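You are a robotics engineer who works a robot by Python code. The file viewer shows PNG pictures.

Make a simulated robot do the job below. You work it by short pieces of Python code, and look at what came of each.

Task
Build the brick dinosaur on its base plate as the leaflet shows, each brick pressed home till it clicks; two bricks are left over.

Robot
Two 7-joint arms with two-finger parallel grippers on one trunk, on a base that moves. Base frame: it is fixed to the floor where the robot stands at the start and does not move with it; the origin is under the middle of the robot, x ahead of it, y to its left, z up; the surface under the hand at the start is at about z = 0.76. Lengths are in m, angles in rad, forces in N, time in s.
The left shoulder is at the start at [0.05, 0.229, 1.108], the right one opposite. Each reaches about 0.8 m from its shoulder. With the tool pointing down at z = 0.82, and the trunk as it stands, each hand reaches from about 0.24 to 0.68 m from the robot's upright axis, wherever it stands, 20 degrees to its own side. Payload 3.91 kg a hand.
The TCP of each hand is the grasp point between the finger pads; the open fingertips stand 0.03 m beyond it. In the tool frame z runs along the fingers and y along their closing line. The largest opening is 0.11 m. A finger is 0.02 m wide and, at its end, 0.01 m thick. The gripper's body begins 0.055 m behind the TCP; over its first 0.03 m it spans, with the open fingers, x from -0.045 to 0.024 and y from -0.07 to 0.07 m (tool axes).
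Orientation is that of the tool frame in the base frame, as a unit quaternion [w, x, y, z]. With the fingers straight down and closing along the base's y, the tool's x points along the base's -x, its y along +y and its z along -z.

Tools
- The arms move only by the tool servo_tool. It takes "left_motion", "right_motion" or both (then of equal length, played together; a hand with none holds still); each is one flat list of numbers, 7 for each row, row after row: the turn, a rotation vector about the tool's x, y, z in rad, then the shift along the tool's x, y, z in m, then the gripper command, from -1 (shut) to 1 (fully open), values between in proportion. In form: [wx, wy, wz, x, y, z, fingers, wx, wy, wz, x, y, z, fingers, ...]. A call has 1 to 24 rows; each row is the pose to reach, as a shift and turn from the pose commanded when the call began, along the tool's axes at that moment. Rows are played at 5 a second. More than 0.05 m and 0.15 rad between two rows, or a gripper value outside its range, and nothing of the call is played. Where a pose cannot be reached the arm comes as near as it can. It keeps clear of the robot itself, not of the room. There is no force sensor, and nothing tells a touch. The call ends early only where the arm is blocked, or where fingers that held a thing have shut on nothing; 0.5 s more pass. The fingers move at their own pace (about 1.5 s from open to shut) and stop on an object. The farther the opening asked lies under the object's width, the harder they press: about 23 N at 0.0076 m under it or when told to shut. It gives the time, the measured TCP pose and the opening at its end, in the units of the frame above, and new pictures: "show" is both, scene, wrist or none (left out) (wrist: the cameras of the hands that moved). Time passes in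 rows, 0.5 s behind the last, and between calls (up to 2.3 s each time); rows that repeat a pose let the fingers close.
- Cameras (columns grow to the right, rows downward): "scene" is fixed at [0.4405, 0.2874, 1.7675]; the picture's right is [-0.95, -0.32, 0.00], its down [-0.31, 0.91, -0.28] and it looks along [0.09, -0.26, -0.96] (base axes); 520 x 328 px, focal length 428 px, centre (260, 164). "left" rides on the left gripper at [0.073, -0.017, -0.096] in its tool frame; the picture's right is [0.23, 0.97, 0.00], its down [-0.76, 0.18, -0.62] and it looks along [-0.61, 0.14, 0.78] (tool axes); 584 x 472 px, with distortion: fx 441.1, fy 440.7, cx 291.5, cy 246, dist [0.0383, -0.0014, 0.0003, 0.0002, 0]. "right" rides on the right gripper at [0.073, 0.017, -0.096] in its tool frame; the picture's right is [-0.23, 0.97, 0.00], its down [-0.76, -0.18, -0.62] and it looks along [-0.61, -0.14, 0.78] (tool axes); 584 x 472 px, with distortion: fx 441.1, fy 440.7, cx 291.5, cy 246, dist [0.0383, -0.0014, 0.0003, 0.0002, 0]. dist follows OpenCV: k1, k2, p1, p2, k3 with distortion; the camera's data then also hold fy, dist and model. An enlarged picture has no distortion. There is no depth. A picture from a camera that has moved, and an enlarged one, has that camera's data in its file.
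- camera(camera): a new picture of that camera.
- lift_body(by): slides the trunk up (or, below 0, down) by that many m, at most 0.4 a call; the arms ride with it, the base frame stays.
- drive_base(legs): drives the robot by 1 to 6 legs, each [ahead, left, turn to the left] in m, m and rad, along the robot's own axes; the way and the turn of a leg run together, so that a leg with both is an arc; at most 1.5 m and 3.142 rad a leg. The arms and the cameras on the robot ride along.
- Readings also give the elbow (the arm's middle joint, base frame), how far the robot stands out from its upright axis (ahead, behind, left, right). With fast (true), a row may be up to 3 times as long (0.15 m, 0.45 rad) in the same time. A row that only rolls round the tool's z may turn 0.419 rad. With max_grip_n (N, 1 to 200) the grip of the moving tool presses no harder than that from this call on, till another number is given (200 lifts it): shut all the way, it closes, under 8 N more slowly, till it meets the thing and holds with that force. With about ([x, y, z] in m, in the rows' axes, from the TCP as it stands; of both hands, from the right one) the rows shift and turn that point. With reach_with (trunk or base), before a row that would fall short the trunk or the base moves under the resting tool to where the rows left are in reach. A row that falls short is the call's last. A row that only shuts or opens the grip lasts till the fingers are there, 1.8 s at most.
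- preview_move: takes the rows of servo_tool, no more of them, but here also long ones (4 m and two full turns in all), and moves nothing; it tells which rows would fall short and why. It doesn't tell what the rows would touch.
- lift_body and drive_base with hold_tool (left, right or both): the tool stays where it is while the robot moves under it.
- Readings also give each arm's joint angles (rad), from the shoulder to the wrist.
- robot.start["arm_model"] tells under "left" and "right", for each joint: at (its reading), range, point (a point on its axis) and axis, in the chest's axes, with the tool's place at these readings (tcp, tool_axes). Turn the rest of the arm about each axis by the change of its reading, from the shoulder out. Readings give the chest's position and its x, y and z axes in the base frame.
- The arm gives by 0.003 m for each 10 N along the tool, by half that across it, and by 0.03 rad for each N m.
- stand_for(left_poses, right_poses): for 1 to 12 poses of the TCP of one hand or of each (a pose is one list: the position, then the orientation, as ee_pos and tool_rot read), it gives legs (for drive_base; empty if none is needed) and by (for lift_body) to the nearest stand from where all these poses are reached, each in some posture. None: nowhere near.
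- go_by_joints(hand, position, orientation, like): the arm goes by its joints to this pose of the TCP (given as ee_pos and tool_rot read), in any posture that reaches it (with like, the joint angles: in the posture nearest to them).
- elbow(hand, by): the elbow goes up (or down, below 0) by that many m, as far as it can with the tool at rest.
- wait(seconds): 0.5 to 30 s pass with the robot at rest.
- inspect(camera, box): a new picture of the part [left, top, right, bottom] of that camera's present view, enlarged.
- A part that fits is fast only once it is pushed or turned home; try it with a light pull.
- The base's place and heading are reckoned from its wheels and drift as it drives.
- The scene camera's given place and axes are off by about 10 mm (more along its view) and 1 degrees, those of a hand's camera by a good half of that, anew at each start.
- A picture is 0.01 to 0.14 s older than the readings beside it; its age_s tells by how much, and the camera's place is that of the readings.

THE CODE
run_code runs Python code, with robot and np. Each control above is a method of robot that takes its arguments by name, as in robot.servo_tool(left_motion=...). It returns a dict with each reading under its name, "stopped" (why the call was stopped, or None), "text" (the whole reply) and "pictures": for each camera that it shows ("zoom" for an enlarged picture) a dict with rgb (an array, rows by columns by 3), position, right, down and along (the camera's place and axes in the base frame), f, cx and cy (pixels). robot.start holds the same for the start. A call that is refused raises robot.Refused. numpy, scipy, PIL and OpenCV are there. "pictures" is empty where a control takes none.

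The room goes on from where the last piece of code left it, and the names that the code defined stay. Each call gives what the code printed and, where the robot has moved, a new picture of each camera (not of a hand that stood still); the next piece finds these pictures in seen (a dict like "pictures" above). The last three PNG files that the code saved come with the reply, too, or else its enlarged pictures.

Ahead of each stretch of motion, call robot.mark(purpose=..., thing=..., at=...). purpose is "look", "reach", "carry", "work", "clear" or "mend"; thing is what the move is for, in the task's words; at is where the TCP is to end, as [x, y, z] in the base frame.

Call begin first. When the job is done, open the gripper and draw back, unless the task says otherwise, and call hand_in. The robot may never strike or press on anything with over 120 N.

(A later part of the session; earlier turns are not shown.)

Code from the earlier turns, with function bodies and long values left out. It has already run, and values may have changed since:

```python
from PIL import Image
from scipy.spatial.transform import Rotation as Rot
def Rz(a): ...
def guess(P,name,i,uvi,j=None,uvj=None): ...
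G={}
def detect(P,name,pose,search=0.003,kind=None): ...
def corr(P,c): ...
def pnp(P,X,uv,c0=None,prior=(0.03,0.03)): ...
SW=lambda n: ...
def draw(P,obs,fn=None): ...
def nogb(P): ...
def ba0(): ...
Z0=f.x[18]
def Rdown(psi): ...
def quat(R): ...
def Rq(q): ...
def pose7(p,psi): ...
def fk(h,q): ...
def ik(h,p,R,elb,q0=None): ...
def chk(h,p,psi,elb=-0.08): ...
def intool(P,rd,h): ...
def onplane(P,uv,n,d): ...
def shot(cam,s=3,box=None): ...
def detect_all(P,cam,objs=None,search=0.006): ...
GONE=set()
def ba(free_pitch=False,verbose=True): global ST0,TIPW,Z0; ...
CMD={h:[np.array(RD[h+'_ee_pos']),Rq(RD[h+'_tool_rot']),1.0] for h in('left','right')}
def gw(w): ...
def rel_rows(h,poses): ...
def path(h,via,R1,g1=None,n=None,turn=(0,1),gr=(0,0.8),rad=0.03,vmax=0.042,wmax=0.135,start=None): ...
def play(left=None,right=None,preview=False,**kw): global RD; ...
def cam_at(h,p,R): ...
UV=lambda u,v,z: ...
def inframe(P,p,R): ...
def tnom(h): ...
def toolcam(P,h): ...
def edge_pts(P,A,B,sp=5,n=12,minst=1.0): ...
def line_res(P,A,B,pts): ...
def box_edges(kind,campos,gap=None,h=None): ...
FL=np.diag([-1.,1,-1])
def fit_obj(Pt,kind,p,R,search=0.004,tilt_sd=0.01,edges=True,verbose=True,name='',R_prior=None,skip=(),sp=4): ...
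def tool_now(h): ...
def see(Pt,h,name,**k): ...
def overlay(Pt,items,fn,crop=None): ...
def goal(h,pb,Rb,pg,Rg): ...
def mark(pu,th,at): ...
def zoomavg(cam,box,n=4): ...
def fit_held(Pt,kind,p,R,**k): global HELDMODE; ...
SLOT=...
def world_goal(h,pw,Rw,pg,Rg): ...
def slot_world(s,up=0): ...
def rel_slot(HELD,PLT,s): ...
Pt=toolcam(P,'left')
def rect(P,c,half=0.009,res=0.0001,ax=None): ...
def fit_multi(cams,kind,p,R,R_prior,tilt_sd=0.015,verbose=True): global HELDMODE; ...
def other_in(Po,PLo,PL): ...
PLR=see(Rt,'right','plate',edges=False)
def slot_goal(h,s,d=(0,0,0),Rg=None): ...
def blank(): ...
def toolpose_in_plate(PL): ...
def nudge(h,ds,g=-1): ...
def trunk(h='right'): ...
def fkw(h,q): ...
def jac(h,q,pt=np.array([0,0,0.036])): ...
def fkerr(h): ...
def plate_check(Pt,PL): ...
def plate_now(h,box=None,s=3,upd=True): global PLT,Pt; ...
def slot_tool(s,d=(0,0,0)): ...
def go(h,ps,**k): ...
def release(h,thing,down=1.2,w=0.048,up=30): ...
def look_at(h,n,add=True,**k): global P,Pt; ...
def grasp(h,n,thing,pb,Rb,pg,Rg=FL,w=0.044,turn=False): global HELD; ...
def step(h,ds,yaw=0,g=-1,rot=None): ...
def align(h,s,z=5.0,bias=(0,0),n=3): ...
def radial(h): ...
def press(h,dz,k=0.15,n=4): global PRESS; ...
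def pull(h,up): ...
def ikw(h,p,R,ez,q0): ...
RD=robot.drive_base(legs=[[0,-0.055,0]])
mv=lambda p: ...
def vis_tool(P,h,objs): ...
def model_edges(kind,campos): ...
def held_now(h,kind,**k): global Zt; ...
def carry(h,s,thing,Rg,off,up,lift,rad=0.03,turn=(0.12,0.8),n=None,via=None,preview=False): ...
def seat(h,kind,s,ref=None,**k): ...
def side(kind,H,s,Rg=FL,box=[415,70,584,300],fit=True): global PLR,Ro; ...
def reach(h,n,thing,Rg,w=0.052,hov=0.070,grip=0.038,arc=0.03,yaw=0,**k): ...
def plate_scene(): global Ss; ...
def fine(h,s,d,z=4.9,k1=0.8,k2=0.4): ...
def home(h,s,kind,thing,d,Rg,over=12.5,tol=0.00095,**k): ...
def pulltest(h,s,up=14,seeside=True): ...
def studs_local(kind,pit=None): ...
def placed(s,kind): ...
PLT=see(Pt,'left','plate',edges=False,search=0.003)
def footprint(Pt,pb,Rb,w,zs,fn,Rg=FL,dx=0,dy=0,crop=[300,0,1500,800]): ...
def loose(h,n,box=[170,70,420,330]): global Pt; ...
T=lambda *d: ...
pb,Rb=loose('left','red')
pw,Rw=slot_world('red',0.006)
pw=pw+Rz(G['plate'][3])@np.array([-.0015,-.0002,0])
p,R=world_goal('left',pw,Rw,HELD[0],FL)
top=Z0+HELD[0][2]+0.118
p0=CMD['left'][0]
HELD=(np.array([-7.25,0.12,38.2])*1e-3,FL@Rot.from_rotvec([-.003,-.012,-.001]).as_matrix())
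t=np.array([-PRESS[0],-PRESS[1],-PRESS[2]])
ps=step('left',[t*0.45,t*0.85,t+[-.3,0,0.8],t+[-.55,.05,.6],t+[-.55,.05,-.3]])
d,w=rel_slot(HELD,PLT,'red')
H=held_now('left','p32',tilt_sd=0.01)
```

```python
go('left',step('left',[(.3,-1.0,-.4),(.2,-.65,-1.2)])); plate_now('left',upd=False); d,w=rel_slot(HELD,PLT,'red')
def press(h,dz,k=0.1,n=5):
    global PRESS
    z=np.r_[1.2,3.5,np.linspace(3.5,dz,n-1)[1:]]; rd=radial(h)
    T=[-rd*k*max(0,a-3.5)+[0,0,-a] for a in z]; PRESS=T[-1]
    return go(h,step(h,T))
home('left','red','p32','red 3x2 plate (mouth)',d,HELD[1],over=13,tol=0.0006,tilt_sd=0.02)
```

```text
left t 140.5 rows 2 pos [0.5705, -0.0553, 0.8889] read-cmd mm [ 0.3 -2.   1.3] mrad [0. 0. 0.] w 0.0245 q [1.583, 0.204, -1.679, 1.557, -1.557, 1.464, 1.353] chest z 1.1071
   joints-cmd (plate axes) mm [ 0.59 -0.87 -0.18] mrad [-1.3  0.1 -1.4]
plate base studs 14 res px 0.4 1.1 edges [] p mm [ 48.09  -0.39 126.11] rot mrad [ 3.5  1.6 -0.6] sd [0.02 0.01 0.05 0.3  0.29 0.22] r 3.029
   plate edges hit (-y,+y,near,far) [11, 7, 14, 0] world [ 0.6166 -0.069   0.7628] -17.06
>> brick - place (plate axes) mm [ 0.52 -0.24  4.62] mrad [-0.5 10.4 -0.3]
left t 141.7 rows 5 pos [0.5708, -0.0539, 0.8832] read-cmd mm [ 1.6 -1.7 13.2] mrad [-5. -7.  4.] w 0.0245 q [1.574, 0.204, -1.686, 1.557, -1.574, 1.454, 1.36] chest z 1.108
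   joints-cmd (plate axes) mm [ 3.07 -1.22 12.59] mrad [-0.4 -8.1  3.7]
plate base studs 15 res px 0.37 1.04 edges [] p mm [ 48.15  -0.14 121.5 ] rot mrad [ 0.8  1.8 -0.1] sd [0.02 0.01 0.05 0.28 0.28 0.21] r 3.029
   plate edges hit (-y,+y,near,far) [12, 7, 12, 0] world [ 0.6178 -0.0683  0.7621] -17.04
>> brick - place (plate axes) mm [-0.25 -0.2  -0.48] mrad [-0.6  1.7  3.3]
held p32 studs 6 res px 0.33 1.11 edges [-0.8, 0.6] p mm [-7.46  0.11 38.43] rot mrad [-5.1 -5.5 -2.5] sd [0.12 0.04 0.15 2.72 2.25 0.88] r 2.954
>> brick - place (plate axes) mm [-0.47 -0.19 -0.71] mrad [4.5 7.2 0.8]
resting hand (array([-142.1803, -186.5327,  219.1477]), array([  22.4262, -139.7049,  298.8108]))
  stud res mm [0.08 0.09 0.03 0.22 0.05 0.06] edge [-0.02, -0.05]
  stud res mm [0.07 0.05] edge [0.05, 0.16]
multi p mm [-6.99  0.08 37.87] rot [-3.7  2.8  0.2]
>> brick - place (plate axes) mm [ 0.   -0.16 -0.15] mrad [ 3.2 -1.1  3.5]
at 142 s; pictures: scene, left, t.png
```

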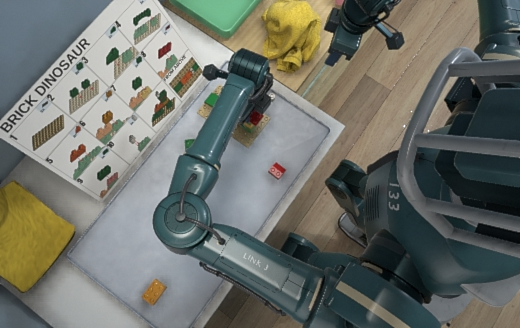

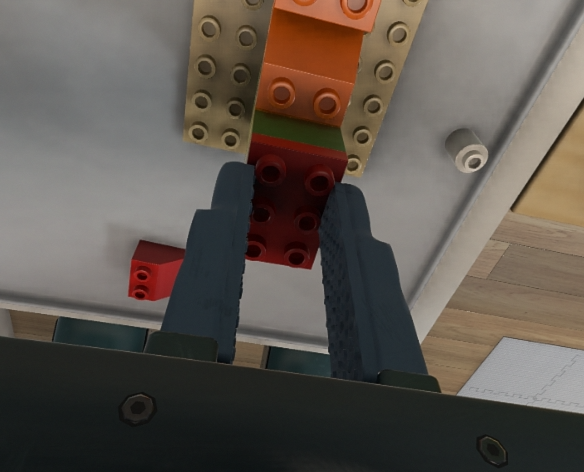

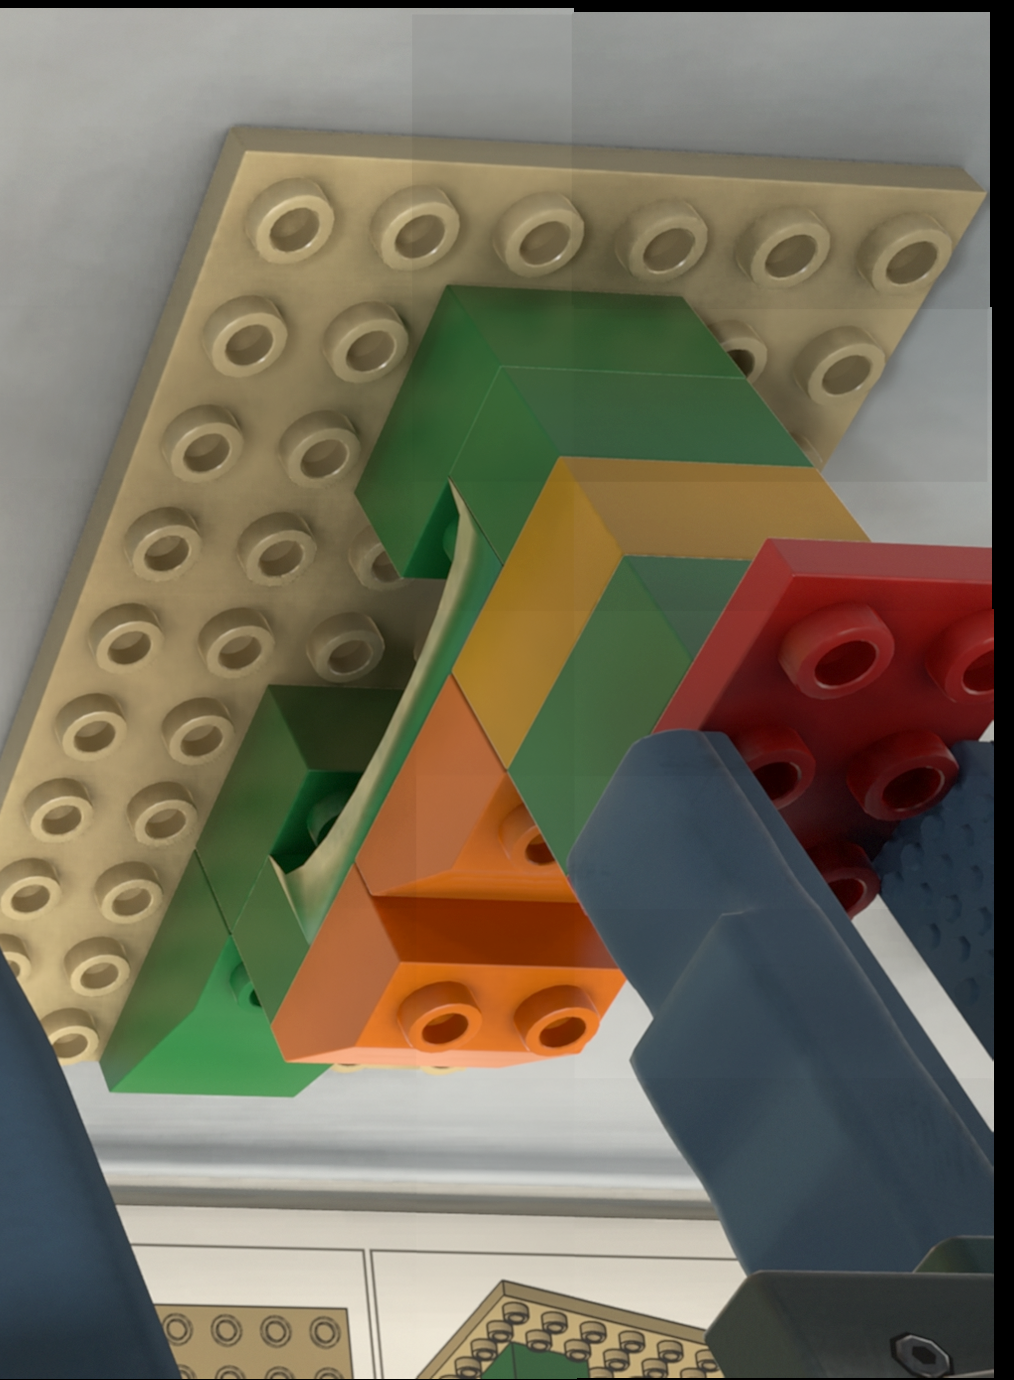

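```python
pulltest('left','red',up=14.0)
def lifted(s):
    pp,Rp=PLR; X=pp+Rp@np.array(SLOT[s][0]); return X
print(Rq(RD['right_tool_rot'])@lifted('red'))
```

```text
>> brick - place (plate axes) mm [-0.25 -0.2  -0.48] mrad [-0.6  1.7  3.3]
left t 142.7 rows 3 pos [0.5709, -0.0574, 0.8835] read-cmd mm [ 0.6 -4.  -0.4] mrad [-5. -3.  4.] w 0.0245 q [1.576, 0.199, -1.684, 1.553, -1.567, 1.457, 1.358] chest z 1.1073
   joints-cmd (plate axes) mm [ 0.9  -2.26 -0.67] mrad [-0.9 -3.5  1.5]
plate base studs 15 res px 0.49 0.89 edges [] p mm [ 48.49  -0.1  121.42] rot mrad [-0.2  1.2  0.4] sd [0.02 0.01 0.05 0.29 0.28 0.22] r 3.035
   plate edges hit (-y,+y,near,far) [12, 7, 14, 0] world [ 0.6178 -0.0719  0.7623] -17.01
>> brick - place (plate axes) mm [-0.22 -0.17 -0.3 ] mrad [-0.2  6.3  2.7]
resting hand (array([-141.4393, -185.6018,  218.6611]), array([  22.7747, -138.2999,  297.7126]))
gap change mm 0.18
[ 0.1357  0.1523 -0.1359]
at 143 s; pictures: scene, t.png
```

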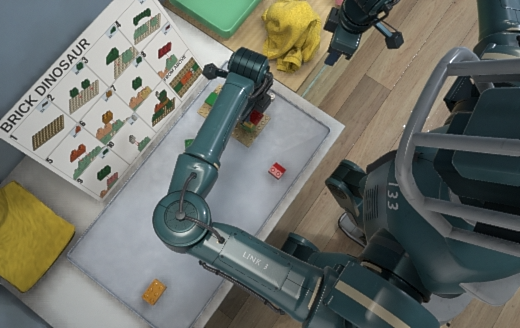

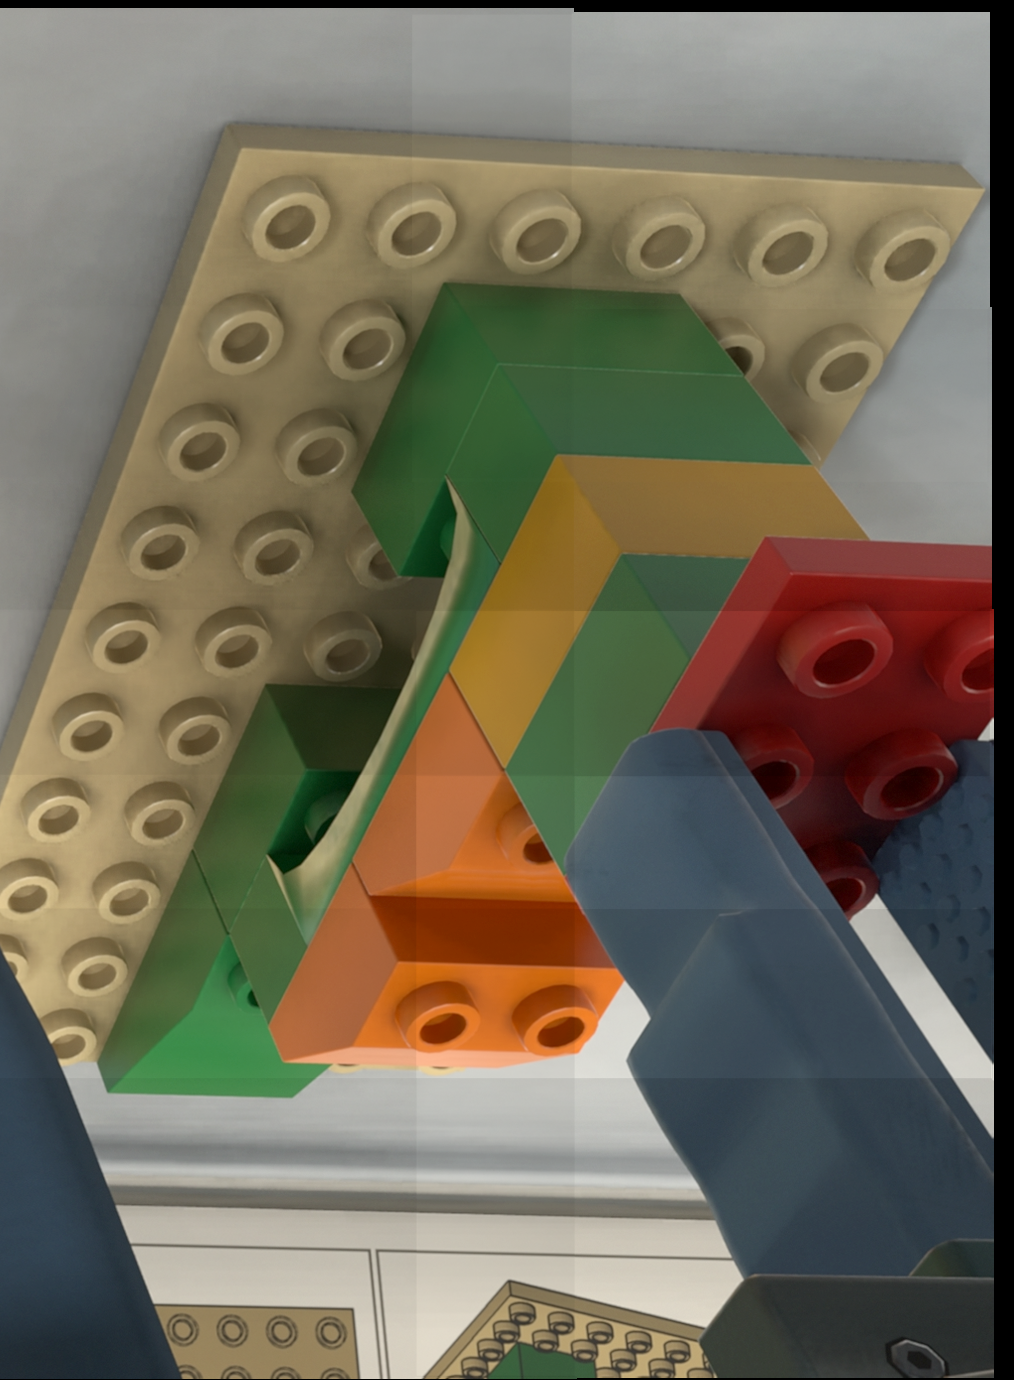

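```python
z0=(Rq(RD['right_tool_rot'])@lifted('red'))[2]; Rr0=Rq(RD['right_tool_rot'])
go('left',step('left',[(0,0,1.2)])); plate_now('left',upd=False); d,w=rel_slot(HELD,PLT,'red'); side('p32',HELD,'red',fit=False)
up=((Rr0@lifted('red'))[2]-z0)*1e3; print('build lifted by',up); assert d[2]<0.0001
release('left','red 3x2 plate (mouth)',down=max(0,round(up-0.6,1)),up=30,w=0.036)
plate_now('left',upd=False); rel_slot(fit_obj(Pt,'p32',*slot_tool('red'),tilt_sd=0.01,search=0.002),PLT,'red')
Image.fromarray(np.clip((Pt['rgb'][:900,400:1400]/255)**0.7*300,0,255).astype(np.uint8)).save('t3.png')
g=G['g32']; p,R=world_goal('left',g[:3],Rz(g[3]),[0,0,0.07],FL); p0=CMD['left'][0]
ps=path('left',[np.r_[(p0*0.6+p*0.4)[:2],p0[2]+0.01],np.r_[p[:2],p0[2]-0.02],p],R,gw(0.048),rad=0.06,turn=(0.1,1))
r=play(ps,preview=True); assert 'every row' in r['text']
mark('reach','green 3x2 brick (head)',p-[0,0,0.034]); go('left',ps); pb,Rb=look_at('left','g32',add=False)
```

```text
left t 143.2 rows 1 pos [0.5708, -0.0562, 0.8846] read-cmd mm [ 0.5 -2.8 -0.5] mrad [-2.  2.  0.] w 0.0245 q [1.576, 0.199, -1.682, 1.552, -1.562, 1.459, 1.353] chest z 1.1075
   joints-cmd (plate axes) mm [ 0.29 -2.46 -1.03] mrad [-2.1  1.2 -2. ]
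plate base studs 15 res px 0.53 0.81 edges [] p mm [ 48.51  -0.11 121.41] rot mrad [ 1.2  7.4 -3.7] sd [0.02 0.01 0.05 0.29 0.28 0.22] r 3.034
   plate edges hit (-y,+y,near,far) [12, 7, 13, 0] world [ 0.6169 -0.0705  0.7631] -17.25
>> brick - place (plate axes) mm [-0.23 -0.16 -0.31] mrad [-0.5  6.3  2.9]
resting hand (array([-140.9582, -185.2507,  218.2378]), array([  22.7277, -140.8909,  300.1317]))
build lifted by 0.17160989635042756
left t 144.7 rows 4 pos [0.5726, -0.0548, 0.9156] read-cmd mm [ 2.2 -1.3  0.5] mrad [-2.  2.  0.] w 0.0355 q [1.623, 0.208, -1.642, 1.557, -1.515, 1.51, 1.347] chest z 1.1075
   joints-cmd (plate axes) mm [ 1.09 -0.35  0.17] mrad [-2.1  3.5 -1.2]
plate base studs 15 res px 0.33 0.88 edges [] p mm [ 48.21   1.23 152.81] rot mrad [ 2.3  1.2 -3.3] sd [0.02 0.02 0.06 0.33 0.32 0.24] r 3.037
   plate edges hit (-y,+y,near,far) [11, 6, 12, 0] world [ 0.618  -0.0703  0.7627] -17.22
 p32 studs 6 res px 0.08 0.11 edges [-1.1, -0.3, -0.1, -0.1] p mm [-7.99  1.53 69.98] rot mrad [-2.2 -3.8  2.6] sd [0.1  0.04 0.16 2.72 2.28 0.82] r 2.935
>> brick - place (plate axes) mm [-0.16 -0.13 -0.34] mrad [2.2 3.8 2.6]
10 rows; every row is in reach
left t 147.3 rows 10 pos [0.6865, 0.0492, 0.832] read-cmd mm [ 1.3 -0.7  0.2] mrad [ 2. -1. -0.] w 0.049 q [1.478, 0.452, -1.716, 1.401, -1.625, 1.375, 0.11] chest z 1.1099
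   joints-cmd (plate axes) mm [ 0.45 -1.17 -1.1 ] mrad [ 2.  -1.  -0.6]
g32 b32 studs 6 res px 0.12 0.16 edges [0.2, 2.0, -0.1, 0.0, 0.1, 0.8] p mm [-1.49  0.9  69.1 ] rot mrad [-2.2 -0.7  0.2] sd [0.08 0.05 0.1  1.89 1.38 0.71] r 2.984
at 147 s; pictures: scene, left, t3.png, t.png
```

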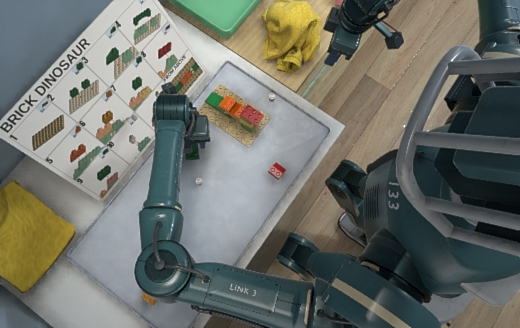

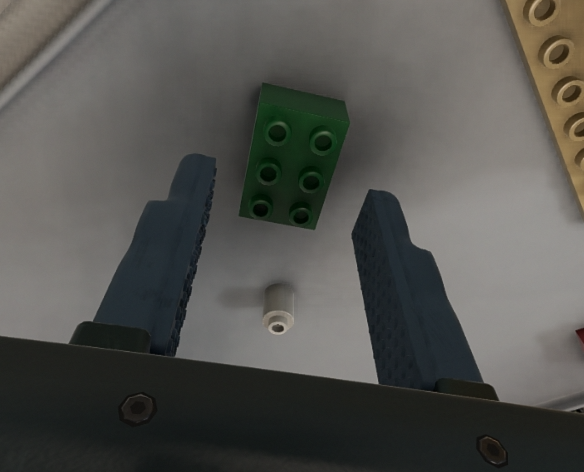

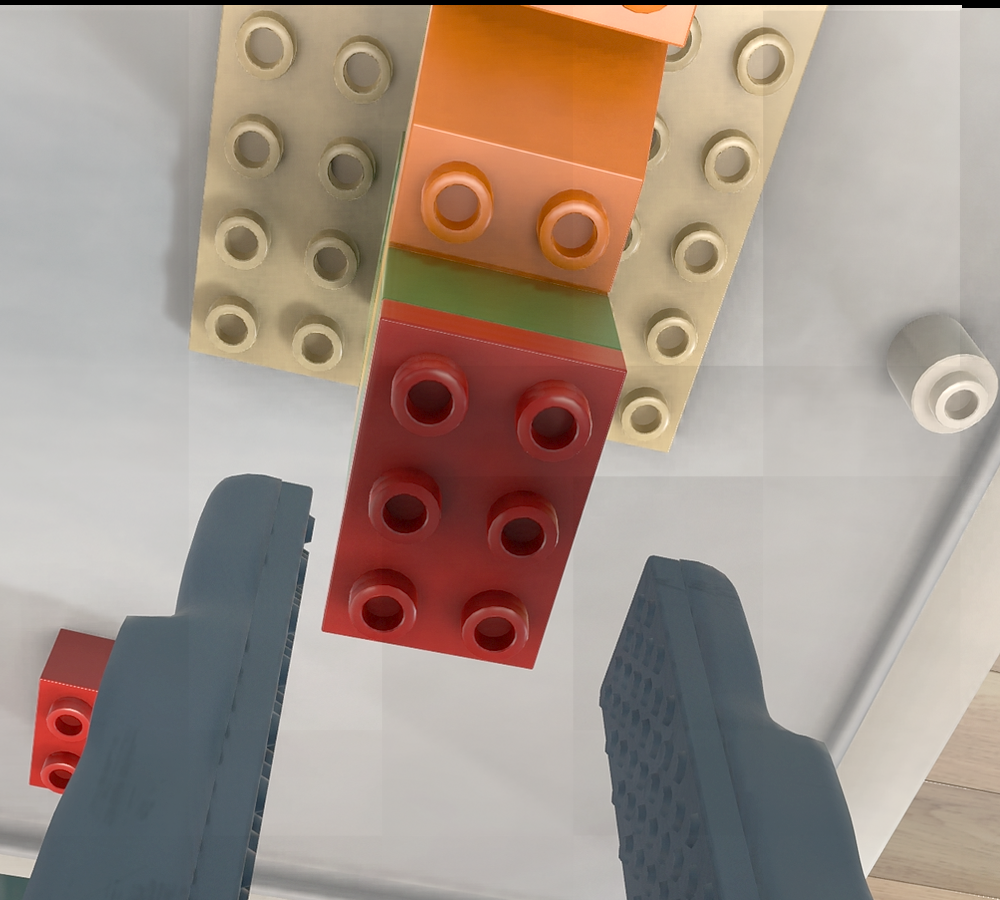

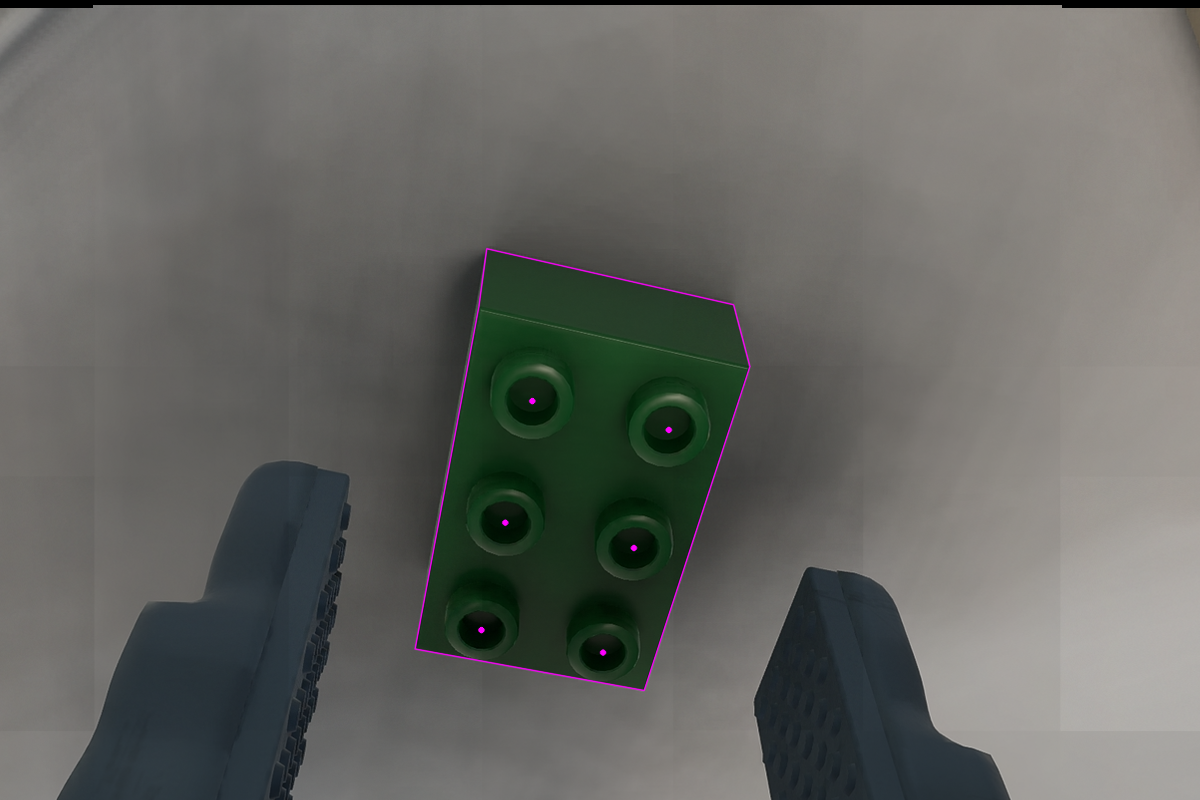

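```python
grasp('left','g32','green 3x2 brick (head)',pb,Rb,[-0.0015,0,0.036],FL,w=0.043)
assert 0.029<RD['left_width']<0.033
plate_scene()
carry('left','g32','green 3x2 brick (head)',FL,[-0.0023,0],0.006,0.125,rad=0.045,turn=(0.08,0.8))
plate_now('left',upd=False); H=held_now('left','b32',tilt_sd=0.002); rel_slot(HELD,PLT,'g32'); rel_slot(H,PLT,'g32'); H2=side('b32',HELD,'g32',FL)
```

```text
left t 149.2 rows 5 pos [0.6847, 0.0491, 0.8006] read-cmd mm [ 0.3 -0.4  1.9] mrad [ 2. -1. -0.] w 0.0306 q [1.424, 0.436, -1.737, 1.368, -1.66, 1.325, 0.105] chest z 1.1099
   joints-cmd (plate axes) mm [-0.28 -0.68 -0.08] mrad [3.7 0.8 0.5]
held b32 studs 6 res px 0.34 0.89 edges [1.2, -1.4, 0.4, 0.9] p mm [-1.72  0.06 37.34] rot mrad [-0.2 -2.9  0.4] sd [0.09 0.04 0.1  1.58 1.34 0.82] r 3.036
plate by scene 36 [ 0.6185 -0.0696] -17.24 was [ 0.6186 -0.0679] -17.03
left t 152.3 rows 14 pos [0.5659, -0.0529, 0.8957] read-cmd mm [ 1.2 -0.2  1. ] mrad [-4.  1. -2.] w 0.0306 q [1.616, 0.209, -1.684, 1.583, -1.527, 1.461, 1.365] chest z 1.1033
   joints-cmd (plate axes) mm [ 0.64 -0.69 -0.15] mrad [-5.6 -0.6 -3.3]
plate base studs 14 res px 0.29 1.08 edges [] p mm [ 53.79  -0.49 132.7 ] rot mrad [ 2.9  2.1 -0.3] sd [0.02 0.01 0.05 0.31 0.29 0.23] r 3.044
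   plate edges hit (-y,+y,near,far) [10, 5, 10, 0] world [ 0.6173 -0.069   0.763 ] -17.26
held b32 studs 6 res px 0.13 0.24 edges [0.2, -0.4, 0.6, 0.6] p mm [-1.88  0.12 37.76] rot mrad [-0.6  1.1 -2.2] sd [0.09 0.04 0.1  1.5  1.34 0.78] r 2.937
>> brick - place (plate axes) mm [0.23 0.21 5.62] mrad [-6.7  0.2 -1.4]
>> brick - place (plate axes) mm [0.07 0.14 5.19] mrad [-6.1 -0.9 -3.6]
resting hand (array([-140.5678, -185.4646,  218.4758]), array([  23.1319, -138.1176,  300.8062]))
  stud res mm [0.03 0.01 0.03 0.07 0.04 0.05] edge [-0.02, -0.04, 0.02, 0.14]
  stud res mm [0.27] edge [0.13]
multi p mm [-1.71  0.12 37.59] rot [0.  0.1 0.1]
>> brick - place (plate axes) mm [0.24 0.14 5.36] mrad [-6.9 -2.8 -1.7]
at 152 s; pictures: scene, left, t2.png, t.png
```

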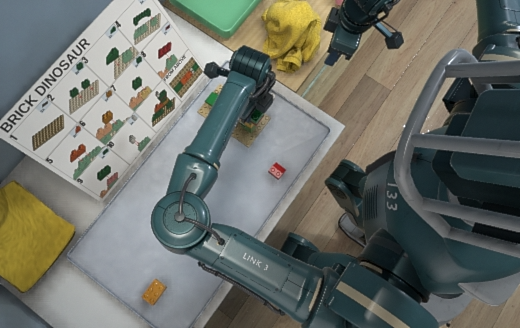

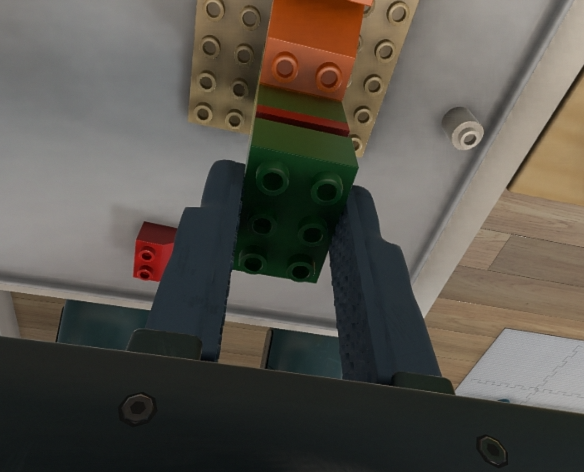

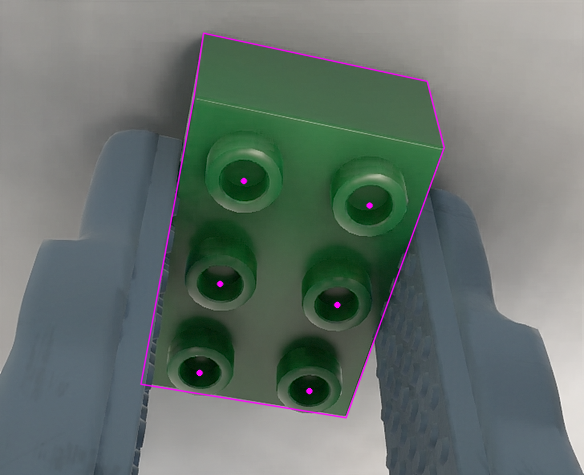

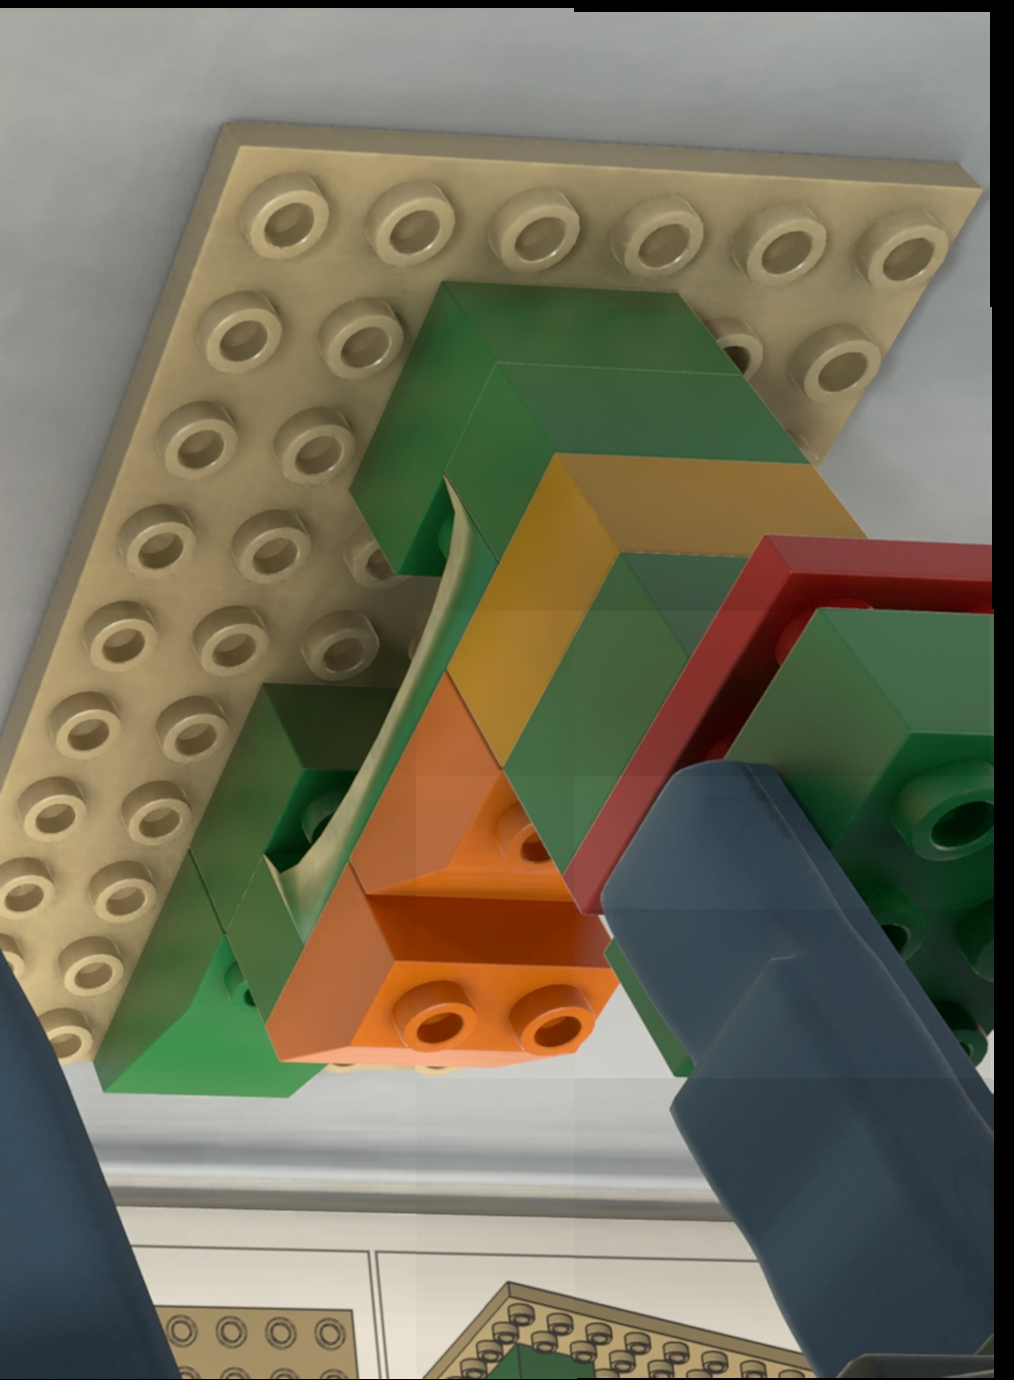

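```python
HELD=H2
mark('work','green 3x2 brick (head)',CMD['left'][0]-[0,0,.0054])
go('left',step('left',[(-.1,-.15,-1.0),(-.1,-.15,-2.2)])); plate_now('left',upd=False); d,w=rel_slot(HELD,PLT,'g32')
d[2]=0.0032
home('left','g32','b32','green 3x2 brick (head)',d,FL,over=14.5,tol=0.0009,tilt_sd=0.02)
```

```text
left t 153.0 rows 2 pos [0.5656, -0.0532, 0.8927] read-cmd mm [ 1.1 -0.5  0.2] mrad [-4.  1. -2.] w 0.0306 q [1.614, 0.209, -1.686, 1.583, -1.531, 1.459, 1.365] chest z 1.1033
   joints-cmd (plate axes) mm [ 1.07 -0.32  0.64] mrad [-4.7 -2.4 -3.7]
plate base studs 14 res px 0.34 1.08 edges [] p mm [ 54.05  -0.65 131.13] rot mrad [ 3.2  2.5 -2.4] sd [0.02 0.01 0.05 0.3  0.29 0.23] r 3.048
   plate edges hit (-y,+y,near,far) [10, 5, 11, 0] world [ 0.6173 -0.0692  0.7616] -17.38
>> brick - place (plate axes) mm [-0.04 -0.13  3.77] mrad [-7.2 -3.2  0.5]
left t 154.3 rows 5 pos [0.5653, -0.0549, 0.8883] read-cmd mm [ 1.7 -3.4 13.4] mrad [ -6. -11.  -2.] w 0.0307 q [1.606, 0.206, -1.693, 1.583, -1.546, 1.452, 1.374] chest z 1.1032
   joints-cmd (plate axes) mm [ 2.72 -1.48 12.9 ] mrad [-1.5 -8.9  0.9]
plate base studs 13 res px 0.43 0.8 edges [] p mm [ 53.38  -0.3  127.15] rot mrad [ 1.9 -0.1 -5.2] sd [0.02 0.01 0.05 0.3  0.29 0.23] r 3.044
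   plate edges hit (-y,+y,near,far) [10, 6, 10, 0] world [ 0.6178 -0.0713  0.7618] -17.54
>> brick - place (plate axes) mm [-0.19 -0.24 -0.73] mrad [ -4.  -12.5   3.3]
held b32 studs 6 res px 0.16 1.2 edges [0.3, -0.5, 0.5, 0.7] p mm [-1.98  0.04 37.35] rot mrad [ -7.4 -11.6  -2.2] sd [0.11 0.06 0.11 2.33 1.75 0.84] r 2.952
>> brick - place (plate axes) mm [-0.46 -0.16 -0.49] mrad [ 3.4 -0.8  1.1]
resting hand (array([-141.6018, -185.8045,  218.9777]), array([  22.6075, -139.8021,  303.7087]))
  stud res mm [0.04 0.02 0.03 0.05 0.06] edge [0.0, -0.06, 0.01, 0.14]
  stud res mm [0.19] edge [0.07]
multi p mm [-1.87  0.05 37.25] rot [ -6.7 -10.9   0.2]
>> brick - place (plate axes) mm [-0.35 -0.18 -0.39] mrad [ 2.7 -1.5  3.4]
at 154 s; pictures: scene, left, t.png
```

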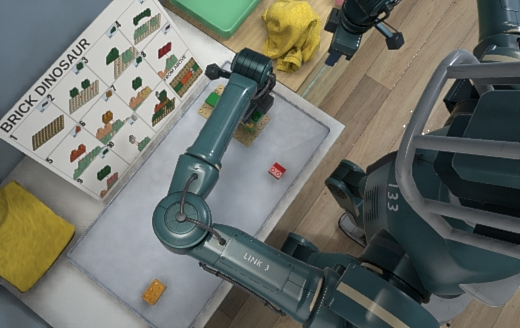

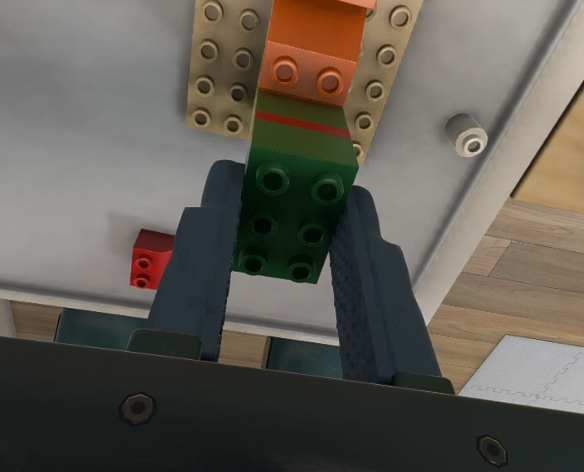

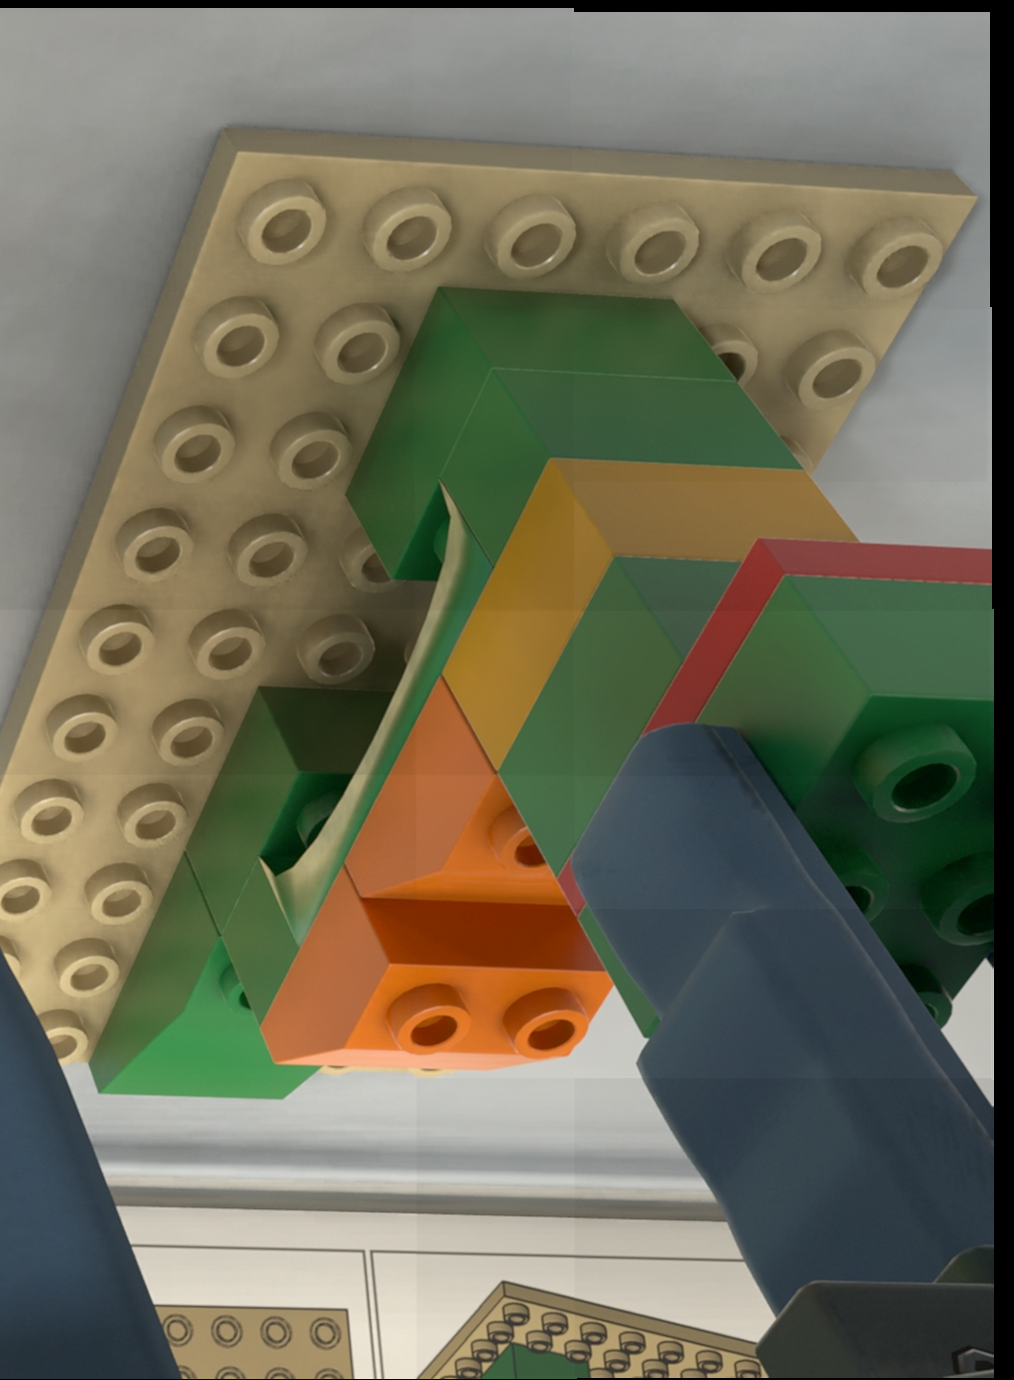

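```python
HELD=(np.array([-1.87,0.05,37.25])*1e-3,HELD[1])
pulltest('left','g32',up=15.8)
release('left','green 3x2 brick (head)',down=0.8,up=30,w=0.044)
plate_now('left',upd=False); rel_slot(fit_obj(Pt,'b32',*slot_tool('g32'),tilt_sd=0.01,search=0.002),PLT,'g32')
Image.fromarray(np.clip((Pt['rgb'][:900,400:1400]/255)**0.7*300,0,255).astype(np.uint8)).save('t3.png')
for n in('w1','w2'): G[n][3]=G['plate'][3]+np.pi/2
for s in('wL','wR'): SLOT[s]=(SLOT[s][0],np.pi/2)
g=G['w1']; p,R=world_goal('left',g[:3],Rz(g[3]),[0,0,0.066],FL); p0=CMD['left'][0]
ps=path('left',[np.r_[(p0*0.6+p*0.4)[:2],p0[2]+0.008],np.r_[p[:2],p0[2]-0.04],p],R,gw(0.034),rad=0.07,turn=(0,1),wmax=0.147)
r=play(ps,preview=True); assert 'every row' in r['text']
mark('reach','white round brick (first eye)',p-[0,0,0.0265]); go('left',ps)
Zw=toolcam(zoomavg('left',[240,100,345,200],3),'left'); Image.fromarray(Zw['rgb'].astype(np.uint8)).resize((1168,944),Image.BICUBIC).save('t2.png')
```

```text
>> brick - place (plate axes) mm [-0.35 -0.17 -0.39] mrad [ -4.  -12.5   3.3]
left t 155.3 rows 3 pos [0.5655, -0.054, 0.8907] read-cmd mm [ 0.8 -1.3  0.1] mrad [ 4.  1. -0.] w 0.0306 q [1.611, 0.204, -1.689, 1.574, -1.531, 1.464, 1.365] chest z 1.1021
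   joints-cmd (plate axes) mm [ 1.58  0.02 -0.69] mrad [3.1 1.4 0.4]
plate base studs 14 res px 0.35 0.98 edges [] p mm [ 53.67  -0.21 126.9 ] rot mrad [ 6.   9.7 -2.4] sd [0.02 0.01 0.05 0.3  0.28 0.23] r 3.043
   plate edges hit (-y,+y,near,far) [10, 6, 10, 0] world [ 0.6166 -0.0692  0.7637] -17.38
>> brick - place (plate axes) mm [-0.18 -0.18 -0.35] mrad [-2.4 -7.3  2.5]
resting hand (array([-141.534 , -186.5917,  217.1138]), array([  18.9571, -145.9331,  303.6996]))
gap change mm 0.04
left t 157.0 rows 5 pos [0.5667, -0.0511, 0.921] read-cmd mm [1.8 1.8 0.4] mrad [-4.  1. -2.] w 0.0436 q [1.656, 0.216, -1.649, 1.588, -1.487, 1.508, 1.363] chest z 1.1023
   joints-cmd (plate axes) mm [-0.    1.39 -0.42] mrad [-2.   1.1 -2.3]
plate base studs 11 res px 0.32 1.12 edges [] p mm [ 54.76   1.78 158.81] rot mrad [-0.9  1.  -8.3] sd [0.03 0.02 0.09 0.36 0.34 0.3 ] r 3.032
   plate edges hit (-y,+y,near,far) [9, 5, 15, 0] world [ 0.6183 -0.0698  0.7622] -17.72
 b32 studs 6 res px 0.14 0.18 edges [-0.4, -1.4, -0.1, 0.2, 0.7] p mm [-1.26  1.89 69.32] rot mrad [-4.6 -4.6  1.1] sd [0.09 0.06 0.11 2.44 1.64 0.75] r 2.942
>> brick - place (plate axes) mm [-0.16 -0.19 -0.19] mrad [4.6 4.6 1.1]
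13 rows; every row is in reach
left t 160.0 rows 13 pos [0.6416, 0.1191, 0.8289] read-cmd mm [ 1.2 -0.4  1.1] mrad [-4. -1. -6.] w 0.0345 q [1.518, 0.714, -1.765, 1.761, -1.655, 1.353, -0.517] chest z 1.0993
   joints-cmd (plate axes) mm [-0.24 -0.61 -1.52] mrad [-0.9 -0.6 -5.4]
at 160 s; pictures: scene, left, t.png, t3.png, t2.png
```

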